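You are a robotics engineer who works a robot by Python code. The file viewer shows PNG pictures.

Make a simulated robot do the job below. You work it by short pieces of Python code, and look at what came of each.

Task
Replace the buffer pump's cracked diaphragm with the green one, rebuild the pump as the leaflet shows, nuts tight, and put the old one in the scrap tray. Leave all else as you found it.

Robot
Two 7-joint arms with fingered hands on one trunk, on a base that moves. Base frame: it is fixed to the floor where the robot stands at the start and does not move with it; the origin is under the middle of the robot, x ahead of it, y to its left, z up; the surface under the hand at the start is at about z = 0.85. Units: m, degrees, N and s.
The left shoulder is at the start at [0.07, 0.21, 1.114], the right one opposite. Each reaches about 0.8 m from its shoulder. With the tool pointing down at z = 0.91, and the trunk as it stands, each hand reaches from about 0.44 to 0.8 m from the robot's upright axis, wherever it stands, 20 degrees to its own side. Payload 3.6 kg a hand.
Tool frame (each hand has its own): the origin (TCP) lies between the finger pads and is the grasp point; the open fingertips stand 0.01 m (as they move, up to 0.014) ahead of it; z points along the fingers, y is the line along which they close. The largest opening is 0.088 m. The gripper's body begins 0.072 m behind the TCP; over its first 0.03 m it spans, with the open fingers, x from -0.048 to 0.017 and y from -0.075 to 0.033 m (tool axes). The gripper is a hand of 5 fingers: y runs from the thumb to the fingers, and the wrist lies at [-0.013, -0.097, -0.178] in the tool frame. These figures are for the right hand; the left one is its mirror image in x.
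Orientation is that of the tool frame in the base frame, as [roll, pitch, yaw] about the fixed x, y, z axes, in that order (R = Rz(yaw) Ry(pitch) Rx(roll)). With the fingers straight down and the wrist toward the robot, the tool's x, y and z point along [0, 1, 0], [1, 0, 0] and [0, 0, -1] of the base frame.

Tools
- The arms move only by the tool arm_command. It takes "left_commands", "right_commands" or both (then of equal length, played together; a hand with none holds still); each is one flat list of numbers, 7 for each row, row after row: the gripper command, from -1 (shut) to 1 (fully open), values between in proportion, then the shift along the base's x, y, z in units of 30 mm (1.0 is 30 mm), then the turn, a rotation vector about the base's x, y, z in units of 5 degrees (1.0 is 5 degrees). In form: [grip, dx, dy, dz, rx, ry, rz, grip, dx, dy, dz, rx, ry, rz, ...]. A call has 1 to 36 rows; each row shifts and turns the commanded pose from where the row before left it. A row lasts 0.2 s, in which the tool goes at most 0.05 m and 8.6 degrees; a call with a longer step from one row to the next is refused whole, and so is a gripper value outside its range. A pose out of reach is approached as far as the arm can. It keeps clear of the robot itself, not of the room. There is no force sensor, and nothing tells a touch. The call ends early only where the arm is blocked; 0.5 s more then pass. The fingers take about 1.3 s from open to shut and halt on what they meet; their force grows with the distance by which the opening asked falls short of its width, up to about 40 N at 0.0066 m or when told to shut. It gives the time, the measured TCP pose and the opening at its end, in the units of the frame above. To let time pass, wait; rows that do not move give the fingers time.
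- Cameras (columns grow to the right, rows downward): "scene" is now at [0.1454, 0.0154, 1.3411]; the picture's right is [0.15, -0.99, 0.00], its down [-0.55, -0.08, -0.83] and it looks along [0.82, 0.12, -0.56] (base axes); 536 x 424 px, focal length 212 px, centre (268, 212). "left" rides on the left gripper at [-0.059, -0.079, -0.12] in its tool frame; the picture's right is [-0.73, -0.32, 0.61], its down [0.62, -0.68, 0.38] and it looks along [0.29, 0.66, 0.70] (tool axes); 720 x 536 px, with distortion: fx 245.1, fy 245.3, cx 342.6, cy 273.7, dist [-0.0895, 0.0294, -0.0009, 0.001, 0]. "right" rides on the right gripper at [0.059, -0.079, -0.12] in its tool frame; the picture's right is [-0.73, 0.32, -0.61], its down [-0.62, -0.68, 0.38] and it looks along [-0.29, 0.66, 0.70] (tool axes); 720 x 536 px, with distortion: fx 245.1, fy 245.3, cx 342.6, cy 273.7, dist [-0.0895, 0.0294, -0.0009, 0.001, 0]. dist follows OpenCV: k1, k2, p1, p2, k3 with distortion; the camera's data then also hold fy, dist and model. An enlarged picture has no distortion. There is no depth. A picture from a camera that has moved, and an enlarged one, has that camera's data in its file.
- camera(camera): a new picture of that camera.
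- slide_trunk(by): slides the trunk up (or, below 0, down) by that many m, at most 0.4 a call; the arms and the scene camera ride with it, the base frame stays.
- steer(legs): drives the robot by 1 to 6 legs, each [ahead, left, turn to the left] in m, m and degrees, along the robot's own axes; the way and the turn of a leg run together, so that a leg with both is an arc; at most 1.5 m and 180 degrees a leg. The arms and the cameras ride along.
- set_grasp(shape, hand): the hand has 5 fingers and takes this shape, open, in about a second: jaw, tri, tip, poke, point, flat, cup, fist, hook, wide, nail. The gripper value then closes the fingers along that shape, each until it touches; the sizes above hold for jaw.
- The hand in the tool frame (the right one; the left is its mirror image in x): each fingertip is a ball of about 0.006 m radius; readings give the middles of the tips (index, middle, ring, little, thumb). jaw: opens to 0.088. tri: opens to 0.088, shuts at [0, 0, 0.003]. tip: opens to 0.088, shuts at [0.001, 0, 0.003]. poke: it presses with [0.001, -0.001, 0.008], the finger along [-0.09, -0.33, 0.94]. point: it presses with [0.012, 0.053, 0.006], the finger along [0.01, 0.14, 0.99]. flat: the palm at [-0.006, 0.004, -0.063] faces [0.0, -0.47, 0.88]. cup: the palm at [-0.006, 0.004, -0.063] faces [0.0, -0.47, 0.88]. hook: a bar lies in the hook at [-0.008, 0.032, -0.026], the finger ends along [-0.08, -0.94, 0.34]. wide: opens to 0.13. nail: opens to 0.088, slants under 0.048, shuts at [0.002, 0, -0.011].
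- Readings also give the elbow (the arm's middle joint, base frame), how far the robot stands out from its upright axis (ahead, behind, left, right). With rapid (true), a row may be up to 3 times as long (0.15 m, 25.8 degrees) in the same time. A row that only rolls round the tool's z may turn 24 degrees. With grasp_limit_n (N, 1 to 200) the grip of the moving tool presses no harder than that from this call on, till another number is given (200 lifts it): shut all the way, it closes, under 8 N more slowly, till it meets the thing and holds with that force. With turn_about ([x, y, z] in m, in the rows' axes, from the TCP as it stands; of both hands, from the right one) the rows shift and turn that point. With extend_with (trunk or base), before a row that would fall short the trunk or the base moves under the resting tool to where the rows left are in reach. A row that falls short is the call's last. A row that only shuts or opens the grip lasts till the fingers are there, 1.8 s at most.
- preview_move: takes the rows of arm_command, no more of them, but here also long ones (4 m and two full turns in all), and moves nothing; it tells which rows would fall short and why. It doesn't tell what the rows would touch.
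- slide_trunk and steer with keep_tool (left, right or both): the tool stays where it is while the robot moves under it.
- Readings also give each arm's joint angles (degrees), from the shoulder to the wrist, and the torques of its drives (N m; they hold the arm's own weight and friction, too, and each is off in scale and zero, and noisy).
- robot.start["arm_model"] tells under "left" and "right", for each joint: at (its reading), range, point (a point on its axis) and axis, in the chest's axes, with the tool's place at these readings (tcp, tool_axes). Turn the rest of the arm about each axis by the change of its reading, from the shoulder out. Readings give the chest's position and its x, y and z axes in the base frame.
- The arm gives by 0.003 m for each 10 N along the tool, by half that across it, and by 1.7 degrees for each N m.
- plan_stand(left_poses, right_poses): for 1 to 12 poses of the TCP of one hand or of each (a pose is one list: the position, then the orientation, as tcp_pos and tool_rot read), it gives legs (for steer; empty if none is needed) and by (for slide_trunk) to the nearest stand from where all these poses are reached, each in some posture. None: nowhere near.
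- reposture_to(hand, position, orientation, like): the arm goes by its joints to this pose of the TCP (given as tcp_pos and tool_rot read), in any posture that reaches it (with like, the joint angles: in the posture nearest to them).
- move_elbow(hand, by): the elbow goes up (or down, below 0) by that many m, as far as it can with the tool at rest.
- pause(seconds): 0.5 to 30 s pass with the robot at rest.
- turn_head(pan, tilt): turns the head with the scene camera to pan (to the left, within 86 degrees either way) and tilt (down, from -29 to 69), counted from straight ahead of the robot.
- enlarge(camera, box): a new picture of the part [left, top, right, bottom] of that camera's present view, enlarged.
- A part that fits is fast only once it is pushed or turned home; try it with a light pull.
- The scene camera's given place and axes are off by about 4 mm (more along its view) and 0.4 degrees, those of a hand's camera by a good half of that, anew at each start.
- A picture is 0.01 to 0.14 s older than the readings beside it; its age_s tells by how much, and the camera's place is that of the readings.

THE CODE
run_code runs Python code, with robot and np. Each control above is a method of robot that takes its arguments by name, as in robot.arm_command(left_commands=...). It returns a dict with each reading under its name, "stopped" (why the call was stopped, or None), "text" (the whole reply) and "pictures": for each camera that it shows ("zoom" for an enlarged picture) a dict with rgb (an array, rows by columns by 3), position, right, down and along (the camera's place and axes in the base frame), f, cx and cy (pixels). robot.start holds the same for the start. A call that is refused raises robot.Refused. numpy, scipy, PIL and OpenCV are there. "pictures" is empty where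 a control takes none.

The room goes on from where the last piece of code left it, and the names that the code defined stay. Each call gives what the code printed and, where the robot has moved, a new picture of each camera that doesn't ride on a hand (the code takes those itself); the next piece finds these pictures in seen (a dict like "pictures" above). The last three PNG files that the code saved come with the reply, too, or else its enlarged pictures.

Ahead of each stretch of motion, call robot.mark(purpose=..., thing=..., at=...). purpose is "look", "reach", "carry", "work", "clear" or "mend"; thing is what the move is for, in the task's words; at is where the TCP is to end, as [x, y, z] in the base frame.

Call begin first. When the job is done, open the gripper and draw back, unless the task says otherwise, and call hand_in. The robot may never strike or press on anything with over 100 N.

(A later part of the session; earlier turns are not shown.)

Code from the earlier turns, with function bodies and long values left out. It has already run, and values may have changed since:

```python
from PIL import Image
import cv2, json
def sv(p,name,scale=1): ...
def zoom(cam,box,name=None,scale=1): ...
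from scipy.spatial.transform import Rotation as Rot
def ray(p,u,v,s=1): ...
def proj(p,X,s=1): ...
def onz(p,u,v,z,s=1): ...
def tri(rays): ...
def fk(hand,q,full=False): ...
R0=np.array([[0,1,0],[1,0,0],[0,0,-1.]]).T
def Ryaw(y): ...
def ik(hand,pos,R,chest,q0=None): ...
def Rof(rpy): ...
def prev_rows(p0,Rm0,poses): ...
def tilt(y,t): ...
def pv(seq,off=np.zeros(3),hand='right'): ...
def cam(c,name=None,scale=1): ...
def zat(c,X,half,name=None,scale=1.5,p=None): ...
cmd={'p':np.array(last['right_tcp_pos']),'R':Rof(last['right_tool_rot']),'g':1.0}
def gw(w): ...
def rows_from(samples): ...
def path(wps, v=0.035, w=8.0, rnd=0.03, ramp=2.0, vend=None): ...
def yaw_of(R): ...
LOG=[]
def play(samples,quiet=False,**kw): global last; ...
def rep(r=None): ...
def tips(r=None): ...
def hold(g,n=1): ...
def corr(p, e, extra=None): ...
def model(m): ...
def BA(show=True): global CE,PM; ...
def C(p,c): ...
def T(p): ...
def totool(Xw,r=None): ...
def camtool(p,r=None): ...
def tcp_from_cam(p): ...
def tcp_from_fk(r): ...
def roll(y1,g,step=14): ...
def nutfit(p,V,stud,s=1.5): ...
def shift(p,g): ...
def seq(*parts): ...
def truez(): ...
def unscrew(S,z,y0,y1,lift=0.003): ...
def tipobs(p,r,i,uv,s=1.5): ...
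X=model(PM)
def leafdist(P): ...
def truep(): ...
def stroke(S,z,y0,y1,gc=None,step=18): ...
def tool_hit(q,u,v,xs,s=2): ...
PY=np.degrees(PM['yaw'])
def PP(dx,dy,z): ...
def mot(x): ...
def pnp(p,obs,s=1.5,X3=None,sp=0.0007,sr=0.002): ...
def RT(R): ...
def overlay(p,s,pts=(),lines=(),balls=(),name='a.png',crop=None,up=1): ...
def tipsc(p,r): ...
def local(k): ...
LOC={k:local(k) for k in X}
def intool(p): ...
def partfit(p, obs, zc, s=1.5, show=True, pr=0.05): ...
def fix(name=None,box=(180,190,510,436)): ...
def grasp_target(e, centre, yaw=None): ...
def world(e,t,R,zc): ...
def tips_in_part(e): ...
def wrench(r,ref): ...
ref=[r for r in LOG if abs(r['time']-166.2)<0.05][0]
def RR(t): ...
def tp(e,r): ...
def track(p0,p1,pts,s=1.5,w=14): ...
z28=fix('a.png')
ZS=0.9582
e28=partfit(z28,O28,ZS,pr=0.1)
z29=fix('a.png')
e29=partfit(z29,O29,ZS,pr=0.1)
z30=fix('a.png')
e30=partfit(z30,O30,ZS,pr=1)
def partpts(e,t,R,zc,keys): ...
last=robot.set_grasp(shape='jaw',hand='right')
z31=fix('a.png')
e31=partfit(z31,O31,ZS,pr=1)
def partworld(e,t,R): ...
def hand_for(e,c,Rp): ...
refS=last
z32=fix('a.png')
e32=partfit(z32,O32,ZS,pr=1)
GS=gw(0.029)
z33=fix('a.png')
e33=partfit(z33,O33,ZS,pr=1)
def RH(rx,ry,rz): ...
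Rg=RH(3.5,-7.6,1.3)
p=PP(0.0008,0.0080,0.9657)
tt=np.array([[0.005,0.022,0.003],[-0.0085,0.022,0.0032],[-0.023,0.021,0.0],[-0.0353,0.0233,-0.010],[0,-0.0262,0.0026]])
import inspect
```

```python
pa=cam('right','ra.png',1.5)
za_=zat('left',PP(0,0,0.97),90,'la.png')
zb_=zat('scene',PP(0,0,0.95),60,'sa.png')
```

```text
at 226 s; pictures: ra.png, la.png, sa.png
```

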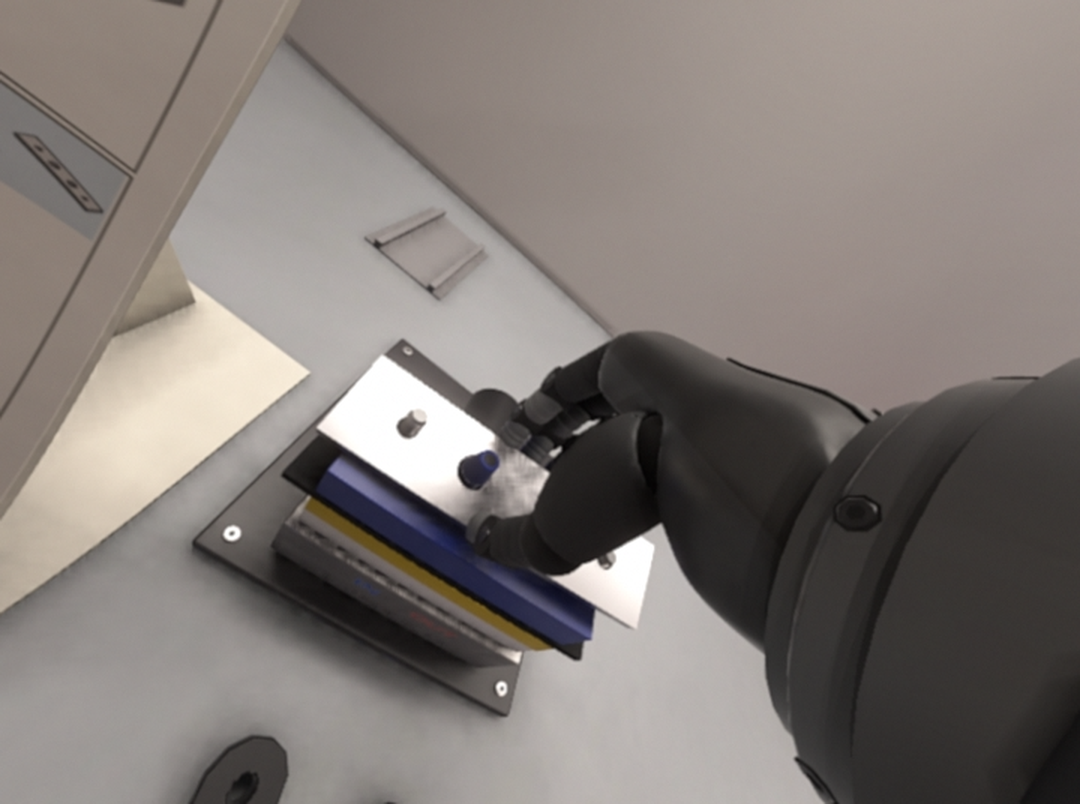

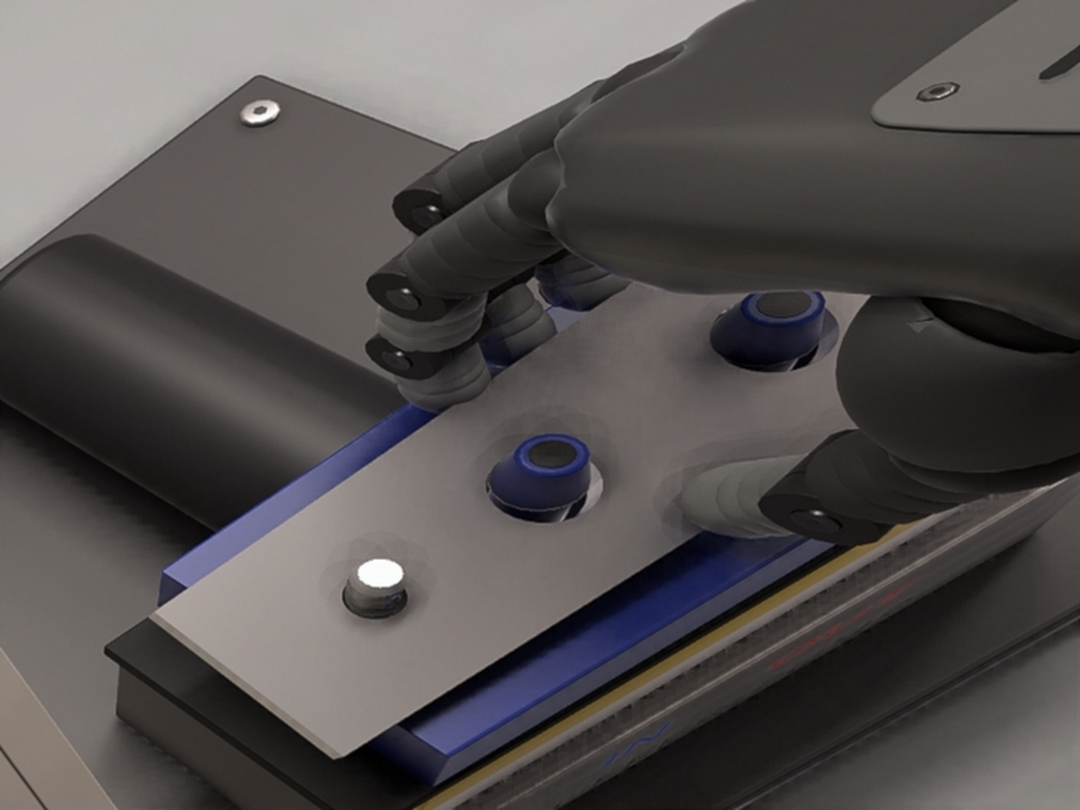

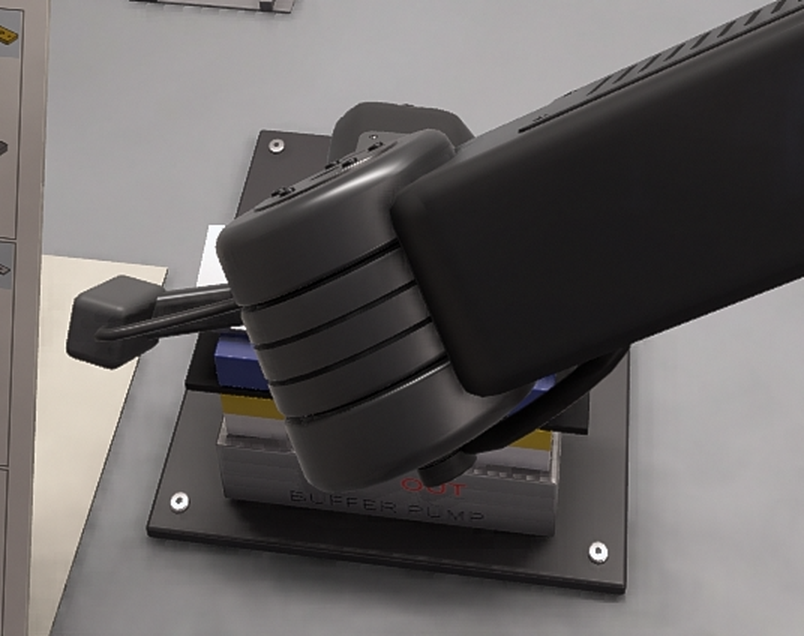

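```python
z35=fix('z35.png')
O34={'stBL':(261,158),'stFL':(118,309),'stFR':(794,738),'stBR':(827,558)}
print({k:np.round(v,4) for k,v in LOC.items()})
e34=partfit(z35,O34,ZS); print(e34)
out=pnp(z35,{'studL':(337,284),'scBL':(314,150)}); print(out)
q_,t_,R_=out
print(world(e34,t_,R_,ZS))
print(tips_in_part(e34))
print(wrench(last,refS))
import dis
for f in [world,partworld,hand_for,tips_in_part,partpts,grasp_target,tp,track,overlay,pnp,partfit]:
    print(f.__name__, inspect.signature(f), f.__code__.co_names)
```

```text
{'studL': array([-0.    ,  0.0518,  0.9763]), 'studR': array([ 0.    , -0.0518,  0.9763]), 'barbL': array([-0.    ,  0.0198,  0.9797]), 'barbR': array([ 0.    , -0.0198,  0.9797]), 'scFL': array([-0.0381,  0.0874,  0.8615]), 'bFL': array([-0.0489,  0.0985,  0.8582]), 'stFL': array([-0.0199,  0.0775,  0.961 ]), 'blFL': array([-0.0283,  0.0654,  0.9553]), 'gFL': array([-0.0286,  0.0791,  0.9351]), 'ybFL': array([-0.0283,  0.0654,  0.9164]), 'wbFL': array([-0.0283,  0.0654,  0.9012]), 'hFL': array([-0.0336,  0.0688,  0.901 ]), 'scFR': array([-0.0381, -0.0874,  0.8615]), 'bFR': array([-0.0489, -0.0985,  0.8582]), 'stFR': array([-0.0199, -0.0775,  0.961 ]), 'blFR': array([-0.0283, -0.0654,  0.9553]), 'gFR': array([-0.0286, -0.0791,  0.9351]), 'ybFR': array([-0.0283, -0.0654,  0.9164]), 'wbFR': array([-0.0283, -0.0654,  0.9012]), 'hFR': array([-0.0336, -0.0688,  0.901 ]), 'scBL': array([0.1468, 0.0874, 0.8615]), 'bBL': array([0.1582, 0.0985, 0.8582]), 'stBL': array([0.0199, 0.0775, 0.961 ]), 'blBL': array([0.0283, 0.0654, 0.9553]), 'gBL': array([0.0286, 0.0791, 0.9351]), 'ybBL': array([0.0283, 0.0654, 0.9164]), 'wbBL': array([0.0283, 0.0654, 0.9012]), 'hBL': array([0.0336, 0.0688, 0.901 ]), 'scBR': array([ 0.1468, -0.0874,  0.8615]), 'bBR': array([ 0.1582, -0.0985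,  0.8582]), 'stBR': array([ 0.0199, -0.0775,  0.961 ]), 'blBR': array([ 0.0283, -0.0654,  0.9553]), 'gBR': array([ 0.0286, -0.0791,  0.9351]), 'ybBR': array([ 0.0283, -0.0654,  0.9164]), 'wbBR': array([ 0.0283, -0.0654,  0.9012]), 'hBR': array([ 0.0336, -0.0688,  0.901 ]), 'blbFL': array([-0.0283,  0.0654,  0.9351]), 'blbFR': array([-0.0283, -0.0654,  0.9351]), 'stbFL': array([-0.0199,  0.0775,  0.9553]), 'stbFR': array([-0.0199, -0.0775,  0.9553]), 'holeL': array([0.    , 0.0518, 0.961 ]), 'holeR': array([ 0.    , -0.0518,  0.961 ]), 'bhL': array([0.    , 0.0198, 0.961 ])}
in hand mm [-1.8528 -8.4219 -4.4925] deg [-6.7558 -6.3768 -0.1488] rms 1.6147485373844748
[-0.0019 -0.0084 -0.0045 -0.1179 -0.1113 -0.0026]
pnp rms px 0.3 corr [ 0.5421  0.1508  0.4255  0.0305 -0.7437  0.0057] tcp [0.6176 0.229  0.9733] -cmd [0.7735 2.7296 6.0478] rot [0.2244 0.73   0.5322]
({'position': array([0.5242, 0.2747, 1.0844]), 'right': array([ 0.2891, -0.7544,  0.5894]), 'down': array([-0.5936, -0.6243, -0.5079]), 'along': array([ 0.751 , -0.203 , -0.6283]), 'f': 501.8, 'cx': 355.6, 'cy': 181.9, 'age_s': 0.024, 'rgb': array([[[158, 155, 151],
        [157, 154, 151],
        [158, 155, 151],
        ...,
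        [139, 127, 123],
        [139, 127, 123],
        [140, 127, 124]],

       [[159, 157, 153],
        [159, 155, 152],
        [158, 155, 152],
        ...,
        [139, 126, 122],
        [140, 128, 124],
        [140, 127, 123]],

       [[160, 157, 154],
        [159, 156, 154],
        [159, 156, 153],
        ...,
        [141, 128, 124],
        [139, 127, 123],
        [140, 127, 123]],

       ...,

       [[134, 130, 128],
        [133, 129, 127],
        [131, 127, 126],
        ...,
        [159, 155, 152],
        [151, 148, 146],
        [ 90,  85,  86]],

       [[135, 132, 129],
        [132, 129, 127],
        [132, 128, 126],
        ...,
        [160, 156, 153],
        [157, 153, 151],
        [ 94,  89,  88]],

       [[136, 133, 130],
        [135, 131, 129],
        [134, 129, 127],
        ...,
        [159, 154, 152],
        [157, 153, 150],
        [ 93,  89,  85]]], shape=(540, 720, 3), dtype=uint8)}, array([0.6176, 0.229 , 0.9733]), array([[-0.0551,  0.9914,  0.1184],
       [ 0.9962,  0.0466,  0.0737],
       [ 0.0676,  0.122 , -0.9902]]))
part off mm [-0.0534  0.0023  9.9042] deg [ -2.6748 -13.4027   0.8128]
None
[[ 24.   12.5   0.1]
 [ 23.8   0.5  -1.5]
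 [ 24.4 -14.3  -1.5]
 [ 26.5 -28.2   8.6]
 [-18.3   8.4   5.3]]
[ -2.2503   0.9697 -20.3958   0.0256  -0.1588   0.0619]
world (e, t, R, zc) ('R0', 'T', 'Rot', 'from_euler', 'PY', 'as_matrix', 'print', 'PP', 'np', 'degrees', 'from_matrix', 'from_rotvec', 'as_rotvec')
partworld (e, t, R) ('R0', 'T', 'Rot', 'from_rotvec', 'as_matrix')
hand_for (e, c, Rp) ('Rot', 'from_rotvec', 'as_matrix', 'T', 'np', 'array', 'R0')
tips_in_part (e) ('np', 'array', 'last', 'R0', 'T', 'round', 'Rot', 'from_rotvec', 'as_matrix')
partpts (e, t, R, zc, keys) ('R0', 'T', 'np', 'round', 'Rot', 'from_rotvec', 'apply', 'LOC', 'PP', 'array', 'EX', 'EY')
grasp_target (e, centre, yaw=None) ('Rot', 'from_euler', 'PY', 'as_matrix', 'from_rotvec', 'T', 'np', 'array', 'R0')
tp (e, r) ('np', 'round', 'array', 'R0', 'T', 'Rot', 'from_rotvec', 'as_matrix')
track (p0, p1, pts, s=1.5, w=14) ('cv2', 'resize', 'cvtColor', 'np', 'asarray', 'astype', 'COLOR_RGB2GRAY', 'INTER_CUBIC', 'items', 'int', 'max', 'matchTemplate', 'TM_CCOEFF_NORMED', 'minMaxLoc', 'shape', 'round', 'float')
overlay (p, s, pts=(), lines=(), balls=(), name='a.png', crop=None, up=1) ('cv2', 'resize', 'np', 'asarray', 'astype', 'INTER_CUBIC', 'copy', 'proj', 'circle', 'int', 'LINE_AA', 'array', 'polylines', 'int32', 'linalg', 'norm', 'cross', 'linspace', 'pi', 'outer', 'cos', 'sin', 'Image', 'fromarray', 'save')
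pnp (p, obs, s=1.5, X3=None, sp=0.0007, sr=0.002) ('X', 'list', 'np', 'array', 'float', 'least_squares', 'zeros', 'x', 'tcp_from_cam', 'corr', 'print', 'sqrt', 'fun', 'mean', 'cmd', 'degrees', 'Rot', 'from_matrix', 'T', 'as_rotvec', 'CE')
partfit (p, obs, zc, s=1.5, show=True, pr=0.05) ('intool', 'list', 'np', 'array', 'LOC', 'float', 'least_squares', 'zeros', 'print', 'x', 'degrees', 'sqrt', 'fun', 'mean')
at 226 s; pictures: z35.png
```

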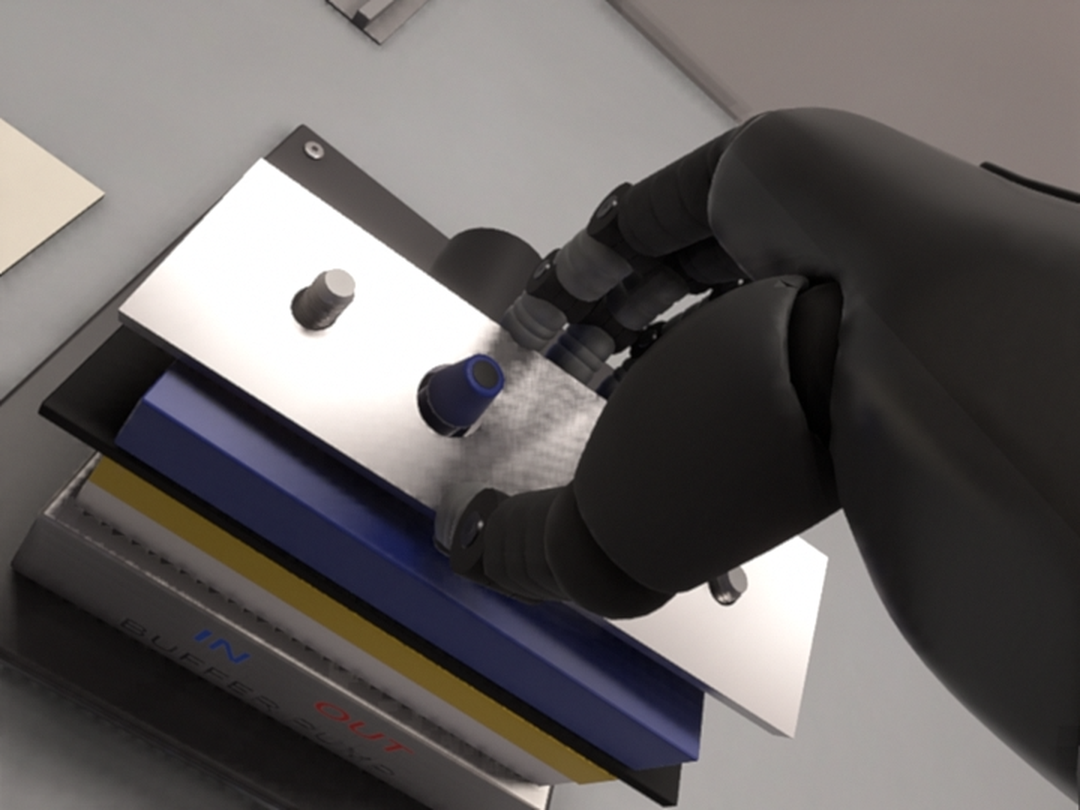

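```python
def pstate(e,t,R):
    # part centre & rotation in world
    o=partworld(e,t,R); return o
cP,RPp=partworld(e34,t_,R_)
print(cP,RPp)
def inpart(Pw,c,Rp): return np.round((np.atleast_2d(Pw)-c)@Rp*1000,1)
TIPS=np.array(last['right_fingertips'])
print(inpart(t_+TIPS@R_.T,cP,RPp))
RA_=RH(2.0,-3.8,1.3)
th=cP+RPp@np.array([-0.0183,0.0055,0.0058])
pA=th-RA_@TIPS[4]
print(pA,inpart(pA+TIPS@RA_.T,cP,RPp))
print(T(pA)-cmd['p'])
```

```text
[0.6168 0.2209 0.9681] [[ 0.972  -0.0318 -0.233 ]
 [ 0.042   0.9983  0.0392]
 [ 0.2314 -0.0479  0.9717]]
[[ 24.   12.5   0.1]
 [ 23.8   0.5  -1.5]
 [ 24.4 -14.3  -1.5]
 [ 26.5 -28.2   8.6]
 [-18.3   8.4   5.3]]
[0.6178 0.2262 0.9729] [[ 23.6   9.6  -1.9]
 [ 23.4  -2.4  -3.1]
 [ 24.  -17.2  -2.6]
 [ 26.9 -30.7   7.8]
 [-18.3   5.5   5.8]]
[ 0.0003 -0.0027  0.0072]
at 226 s; pictures: none, as the robot has not moved
```

```python
robot.mark(purpose='mend',thing='steel plate',at=[0.618,0.226,0.973])
RA_=RH(2.0,-3.4,1.3)
pA=th-RH(2.0,-3.0,1.3)@TIPS[4]
play(path([(T(pA-np.array([0,0,0.0035])),RT(RA_),GS)],v=0.008,w=2.0),quiet=True)
print(last['right_tcp_pos'],last['right_tool_rot'],last['right_fingertips'],wrench(last,refS))
z36=fix('z36.png')
O36=track(z35,z36,{**O34,'studL':(337,284),'scBL':(314,150)}); print(O36)
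def fitall(p,O,zc,fixed=('studL','studR','scBL','scFL','scFR','scBR','bBL','hFL','gFL','gFR','blFL_','blFR_')):
    Of={k:v for k,v in O.items() if k in fixed}; Op={k:v for k,v in O.items() if k not in fixed}
    e=partfit(p,Op,zc); q,t,R=pnp(p,Of); world(e,t,R,zc); c,Rp=partworld(e,t,R)
    print(inpart(t+np.array(last['right_fingertips'])@R.T,c,Rp))
    return e,t,R,c,Rp
```

```text
[0.6196, 0.2279, 0.9696] [176.5, -2.1, 92.8] [[0.0048, 0.0193, 0.003], [-0.0097, 0.0196, 0.0031], [-0.0225, 0.0202, 0.0001], [-0.0353, 0.0233, -0.0102], [0.0008, -0.0219, 0.0027]] [-5.3356 -1.8206 -2.2056 -0.0107 -0.1943 -0.0023]
{'stBL': (261.7, 143.8), 'stFL': (109.1, 295.1), 'stFR': (755.1, 746.9), 'stBR': (792.7, 571.5), 'studL': (332.8, 273.0), 'scBL': (321.2, 112.7)}
at 228 s; pictures: scene, z36.png
```

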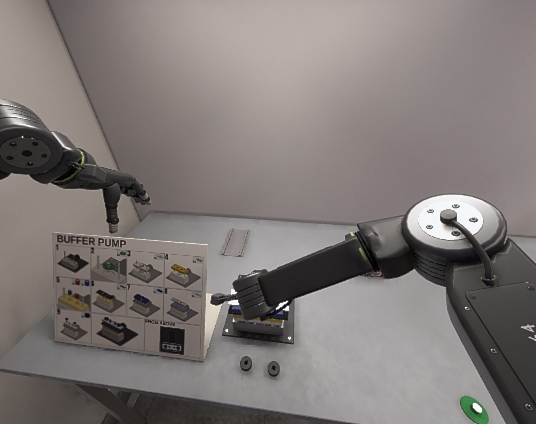

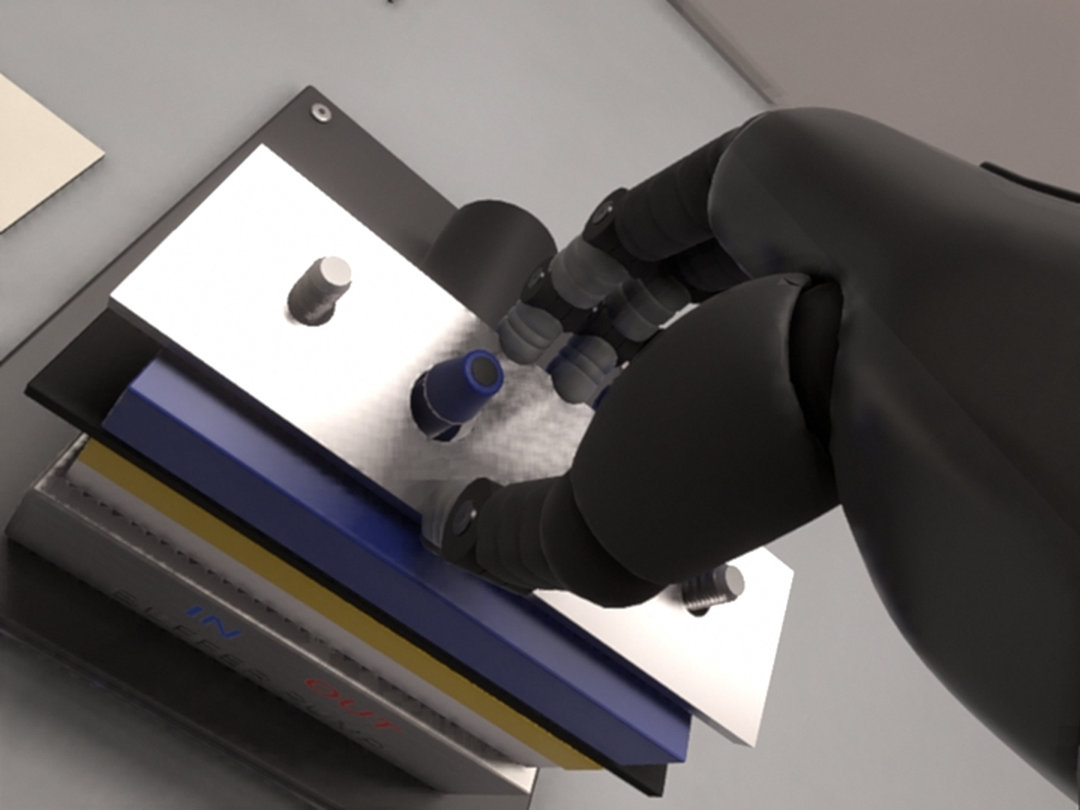

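```python
e36,t_,R_,cP,RPp=fitall(z36,O36,ZS)
zat('left',PP(0,0,0.97),90,'la.png');
```

```text
in hand mm [-3.6872 -7.0528 -6.3915] deg [-1.584  -5.9913 -0.9293] rms 1.0897983521053252
pnp rms px 0.4 corr [0.1671 0.733  0.0859 0.7069 0.1982 0.7529] tcp [0.6198 0.2269 0.9699] -cmd [ 2.5324  3.3145 -0.8146] rot [-0.1382 -0.0673  0.4085]
part off mm [-0.0481 -0.9474  4.8268] deg [ 0.558  -9.5557  0.2645]
[[ 23.   12.2   1.3]
 [ 23.5  -2.3   0.8]
 [ 24.6 -15.2   3.3]
 [ 29.  -28.2  12.9]
 [-17.8   7.4   5.8]]
at 228 s; pictures: la.png
```

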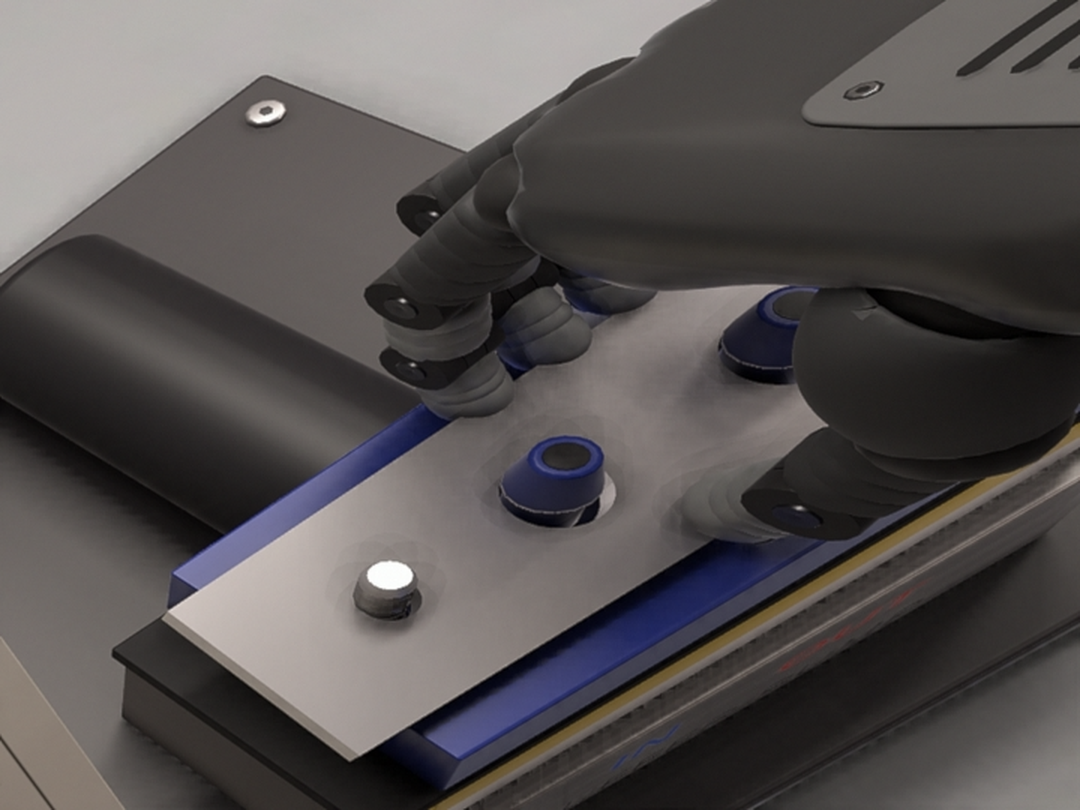

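```python
print(len(LOG),type(LOG[-1]))
for L in LOG[-16:]:
    r_=L if isinstance(L,dict) else [x for x in L if isinstance(x,dict) and 'right_tcp_pos' in x][0]
    extra='' if isinstance(L,dict) else [x for x in L if not isinstance(x,dict)]
    print(r_['time'],r_['right_shape'],r_['right_tcp_pos'],r_['right_tool_rot'],r_['right_grip_width'],np.round(np.array(r_['right_fingertips'])[:,1:]*1000,1).tolist(),np.round(wrench(r_,refS)[:3],1),extra)
for e_ in [e28,e29,e30,e31,e32,e33]: print(np.round(e_[:3]*1000,1),np.round(np.degrees(e_[3:]),1))
def mont(ps,name,crop=None,cols=2,sc=1.0):
    ims=[np.asarray(p['rgb']) for p in ps]
    if crop: ims=[i[crop[1]:crop[3],crop[0]:crop[2]] for i in ims]
    while len(ims)%cols: ims.append(ims[0]*0)
    M=np.vstack([np.hstack(ims[i:i+cols]) for i in range(0,len(ims),cols)])
    Image.fromarray(cv2.resize(M,None,fx=sc,fy=sc,interpolation=cv2.INTER_CUBIC)).save(name)
mont([z28,z29,z30,z31,z32,z33],'m.png')
```

```text
82 <class 'dict'>
197.8 jaw [0.6163, 0.2277, 0.9568] [-179.8, -5.0, 92.6] 0.0395 [[28.8, 3.7], [28.7, 3.4], [28.3, 0.1], [31.8, -10.0], [-30.4, 2.9]] [-3.   0.2  6.4] 
200.9 jaw [0.6169, 0.2279, 1.0033] [-179.5, -0.7, 92.3] 0.039 [[25.3, 2.7], [26.6, 3.1], [26.6, -0.4], [28.3, -9.1], [-26.9, 1.7]] [-0.2 -0.8  0.6] 
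203.3 jaw [0.6181, 0.2275, 0.9385] [180.0, -4.7, 92.6] 0.0692 [[40.0, 4.1], [40.0, 3.1], [40.4, -0.4], [41.2, -13.1], [-41.1, 3.3]] [-0.3 -0.1 -0.6] 
204.7 jaw [0.6179, 0.2289, 0.9423] [179.6, -4.7, 92.8] 0.0337 [[28.5, 2.7], [28.5, 3.0], [29.7, 0.3], [29.7, -10.0], [-28.7, 1.3]] [ 0.7 -0.6 -7.9] 
206.5 jaw [0.6171, 0.2267, 0.9391] [-180.0, -4.6, 92.6] 0.0668 [[39.7, 3.7], [38.7, 3.0], [40.7, -0.5], [39.5, -12.7], [-40.0, 1.9]] [-0.6 -0.3  0.3] 
207.9 jaw [0.6141, 0.2212, 0.9954] [-179.8, -0.1, 91.5] 0.0661 [[39.7, 3.7], [38.7, 3.0], [40.7, -0.5], [39.5, -12.7], [-40.0, 1.9]] [ 0.5 -0.6  0.4] 
210.6 nail [0.6163, 0.2205, 0.9954] [-179.8, -0.1, 91.5] 0.0491 [[30.4, -9.9], [-2.6, -39.1], [-6.0, -46.3], [-7.1, -52.6], [-30.3, -10.0]] [ 0.5 -0.2 -0.5] 
212.1 nail [0.617, 0.2203, 0.9533] [180.0, 0.1, 91.5] 0.0491 [[30.4, -9.9], [-2.6, -39.1], [-5.9, -47.9], [-7.1, -52.6], [-30.2, -11.0]] [-0.6  1.1 -9.6] 
213.5 nail [0.618, 0.2206, 0.9508] [-179.9, -0.1, 91.4] 0.0346 [[23.0, -11.3], [-3.1, -46.1], [-6.2, -52.0], [-7.4, -55.6], [-24.4, -10.8]] [-0.3 -0.1 -5.3] 
214.8 nail [0.6175, 0.2202, 0.9606] [-179.7, -0.1, 91.5] 0.0334 [[22.9, -10.6], [-1.3, -48.5], [-3.0, -54.9], [-5.1, -59.4], [-23.5, -11.2]] [-0.2 -0.9  0.2] 
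218.2 nail [0.6173, 0.2204, 0.9911] [-179.8, -4.6, 92.3] 0.021 [[16.7, -10.3], [-3.3, -39.7], [-5.4, -47.1], [-7.0, -53.0], [-16.0, -12.1]] [-0.6 -1.   1.3] 
219.5 nail [0.6193, 0.2224, 1.011] [-180.0, -0.1, 94.5] 0.0211 [[16.7, -10.3], [-3.3, -39.7], [-6.3, -46.4], [-7.4, -52.1], [-17.7, -11.0]] [ 0.4 -0.4  0.4] 
222.4 jaw [0.6195, 0.2297, 0.9733] [-166.7, 5.3, 95.0] 0.0601 [[36.5, 3.5], [35.8, 3.3], [36.8, -0.2], [36.1, -10.0], [-36.8, 2.9]] [0. 0. 0.] 
224.1 jaw [0.62, 0.2294, 0.9734] [-166.7, 5.2, 95.1] 0.0293 [[22.1, 4.5], [22.0, 3.4], [20.9, -0.1], [23.3, -10.2], [-26.2, 2.6]] [-0.9 -0.3  0.1] 
226.1 jaw [0.618, 0.2294, 0.9728] [173.1, -4.0, 93.2] 0.0319 [[22.1, 3.2], [22.0, 3.4], [22.4, 1.6], [23.3, -10.2], [-20.5, 2.3]] [ -2.3   1.  -20.4] 
227.8 jaw [0.6196, 0.2279, 0.9696] [176.5, -2.1, 92.8] 0.0265 [[19.3, 3.0], [19.6, 3.1], [20.2, 0.1], [23.3, -10.2], [-21.9, 2.7]] [-5.3 -1.8 -2.2] 
[0.5 1.  5.5] [-5.8  0.8 -0.4]
[0.5 0.7 5.7] [-5.6  0.8 -1. ]
[  4.1   0.3 -15.2] [-15.7  11.5   1.1]
[  1.8  -1.5 -34.5] [-10.5  13.3  -0.5]
[ 0.8 -8.3  3.6] [-5.2 -0.3 -0.9]
[-0.8 -7.5 -7.3] [  1.2 -26.5  -3.9]
at 228 s; pictures: m.png
```

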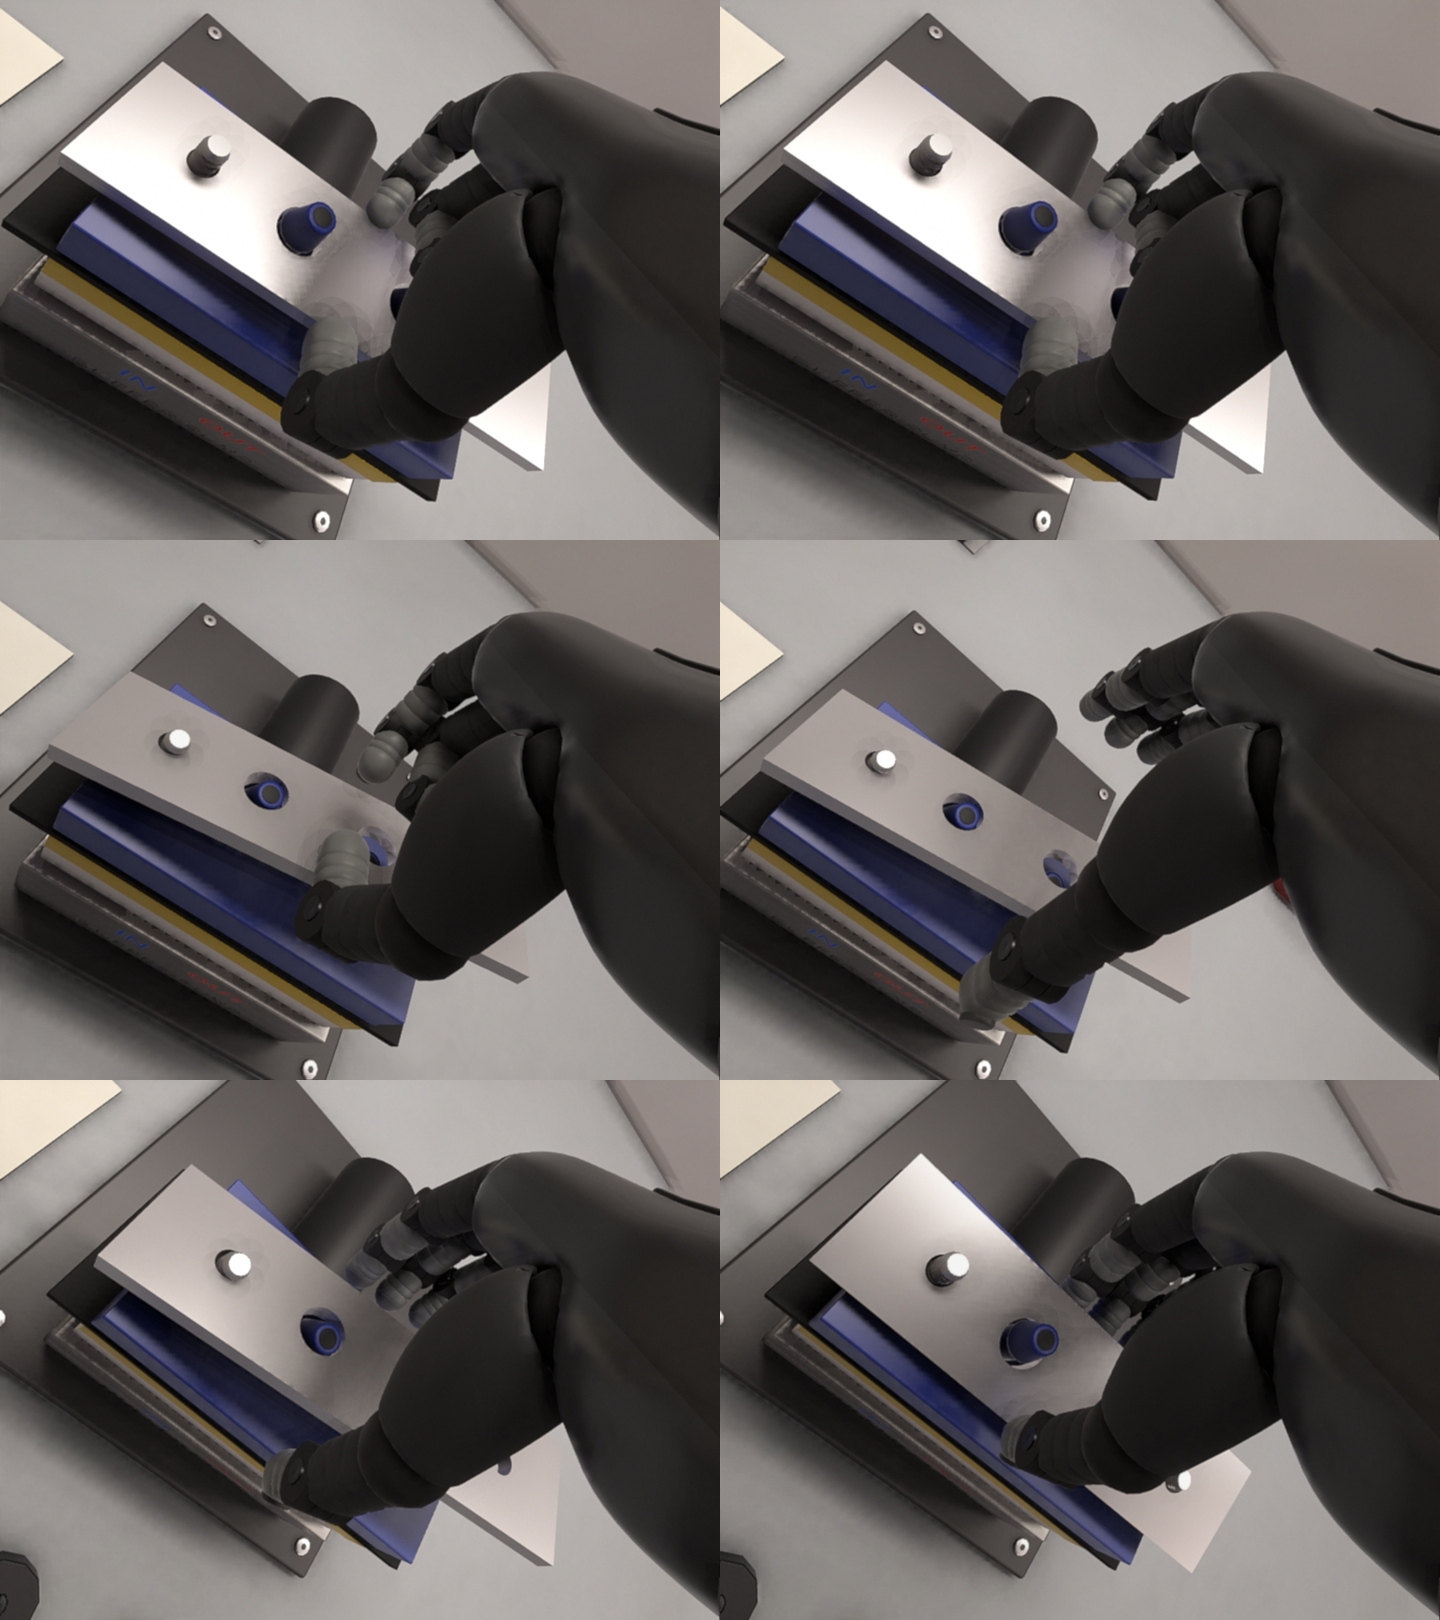

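```python
robot.mark(purpose='mend',thing='steel plate',at=list(np.round(PP(0,0.0055,0.961),4)))
RG=RH(4.6,-1.5,0.6)
G41=gw(0.0415)
play(path([(T(PP(0.0,0.0055,0.9705)),RT(RH(3.2,-2.5,0.8)),G41)],v=0.006,w=3.0),quiet=True)
print(last['right_tcp_pos'],last['right_tool_rot'],last['right_fingertips'],wrench(last,refS))
refJ=last
play(path([(T(PP(0.0,0.0055,0.9575)),RT(RG),G41)],v=0.005,w=2.0),quiet=True)
print(last['right_tcp_pos'],last['right_tool_rot'],last['right_fingertips'],wrench(last,refJ))
z37=fix('z37.png')
zat('left',PP(0,0,0.97),90,'la.png');
```

```text
[0.6159, 0.2263, 0.9692] [177.5, -3.3, 92.2] [[0.005, 0.0258, 0.0029], [-0.009, 0.0276, 0.0024], [-0.0229, 0.0271, 0.0003], [-0.0355, 0.0292, -0.0101], [-0.0005, -0.0284, 0.0018]] [ 0.3251 -0.1833 -0.6309 -0.0144 -0.0626  0.021 ]
[0.6179, 0.2259, 0.9626] [178.3, -4.7, 91.9] [[0.0054, 0.0263, 0.0033], [-0.0091, 0.0271, 0.0028], [-0.0229, 0.0271, 0.0003], [-0.0355, 0.0292, -0.0101], [-0.0005, -0.0284, 0.0018]] [ -1.0727  -0.3503 -16.4079   0.0617   0.0597  -0.0852]
at 230 s; pictures: scene, z37.png, la.png
```

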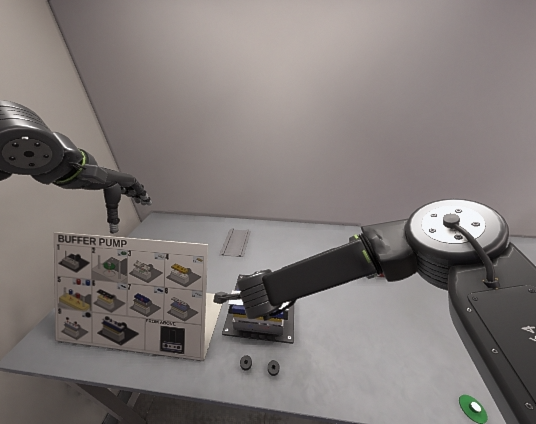

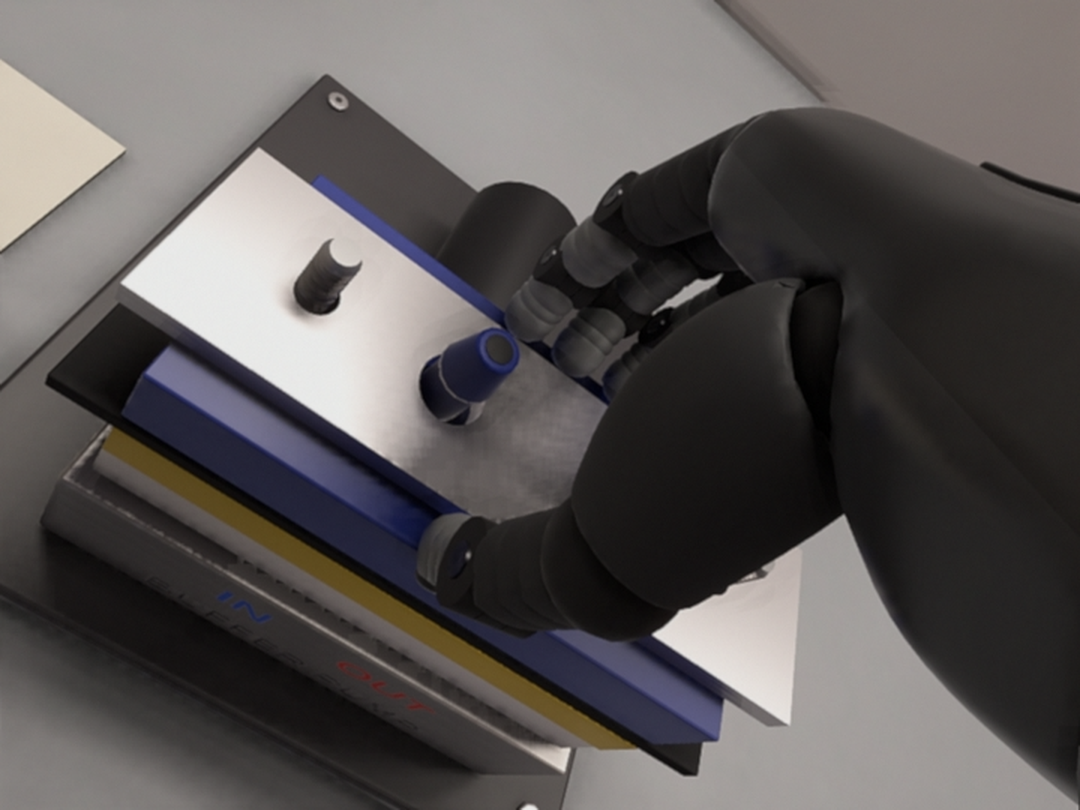

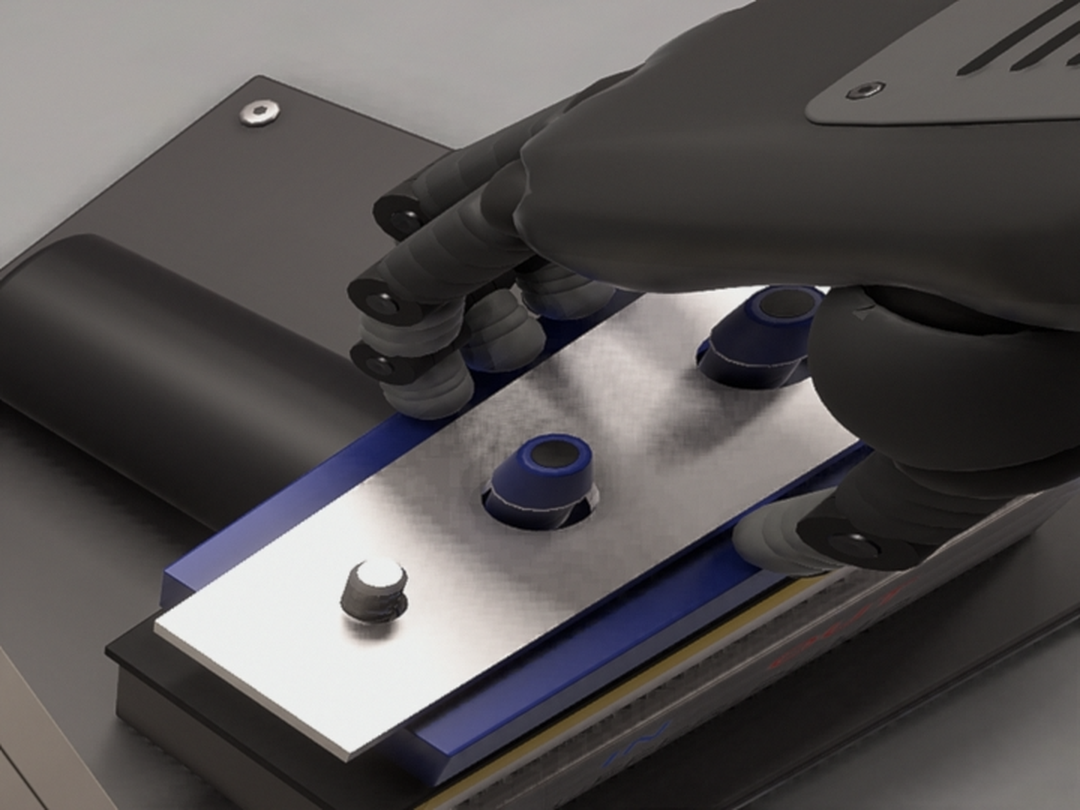

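```python
O37={'stBL':(259,149),'stFL':(120,283),'stFR':(790,709),'studL':(344,252),'scBL':(338,101),'gFL':(47,376),'gFR':(697,767)}
e37,t_,R_,cP,RPp=fitall(z37,O37,ZS)
Q=C(z37,'right')
q_,_,_=pnp(z37,{k:O37[k] for k in ['studL','scBL','gFL','gFR']})
tw=t_+np.array(last['right_fingertips'])@R_.T
print(np.round(tw[:,2],4))
overlay(q_,1.5,pts=[X[k] for k in ['studL','studR','barbL','scBL','gFL','gFR','blFL','blFR','blBL','stFL','stFR','stBL']],balls=list(tw),name='a.png')
```

```text
in hand mm [ 2.0262 -6.2703 -6.2155] deg [-6.2372  0.1354 -0.0828] rms 1.6043631521670116
pnp rms px 1.8 corr [ 0.1779 -0.3142 -0.0393  0.4805 -0.6163 -3.5832] tcp [0.6165 0.2263 0.9642] -cmd [0.4236 2.5946 5.1448] rot [-0.0713 -0.2094  0.066 ]
part off mm [ 2.0875 -0.2353 -0.5923] deg [-1.5627 -1.6964  0.1421]
[[ 24.2  11.3   4.2]
 [ 25.1  -3.2   3.1]
 [ 25.1 -17.1   4.1]
 [ 27.2 -30.8  13.1]
 [-30.4   5.2   4.9]]
pnp rms px 1.8 corr [ 0.1779 -0.3142 -0.0393  0.4805 -0.6163 -3.5832] tcp [0.6165 0.2263 0.9642] -cmd [0.4236 2.5946 5.1448] rot [-0.0713 -0.2094  0.066 ]
[0.9622 0.9616 0.9629 0.9724 0.9615]
Traceback (most recent call last):
  File "code87", line 7, in <module>
    overlay(q_,1.5,pts=[X[k] for k in ['studL','studR','barbL','scBL','gFL','gFR','blFL','blFR','blBL','stFL','stFR','stBL']],balls=list(tw),name='a.png')
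    ~~~~~~~^^^^^^^^^^^^^^^^^^^^^^^^^^^^^^^^^^^^^^^^^^^^^^^^^^^^^^^^^^^^^^^^^^^^^^^^^^^^^^^^^^^^^^^^^^^^^^^^^^^^^^^^^^^^^^^^^^^^^^^^^^^^^^^^^^^^^^^^^^^^^^^
  File "code41", line 8, in overlay
    for P,r in balls:
        ^^^
ValueError: too many values to unpack (expected 2)
at 230 s; pictures: none, as the robot has not moved
```

```python
overlay(q_,1.5,pts=[X[k] for k in ['studL','studR','barbL','scBL','gFL','gFR','blFL','blFR','blBL','stFL','stFR','stBL']],balls=[(w_,0.006) for w_ in tw],name='a.png')
zz1=zat('right',PP(-0.0,0.005,0.96),50,'b.png')
zz2=zat('left',PP(0,0.005,0.96),45,'c.png')
```

```text
at 230 s; pictures: a.png, b.png, c.png
```

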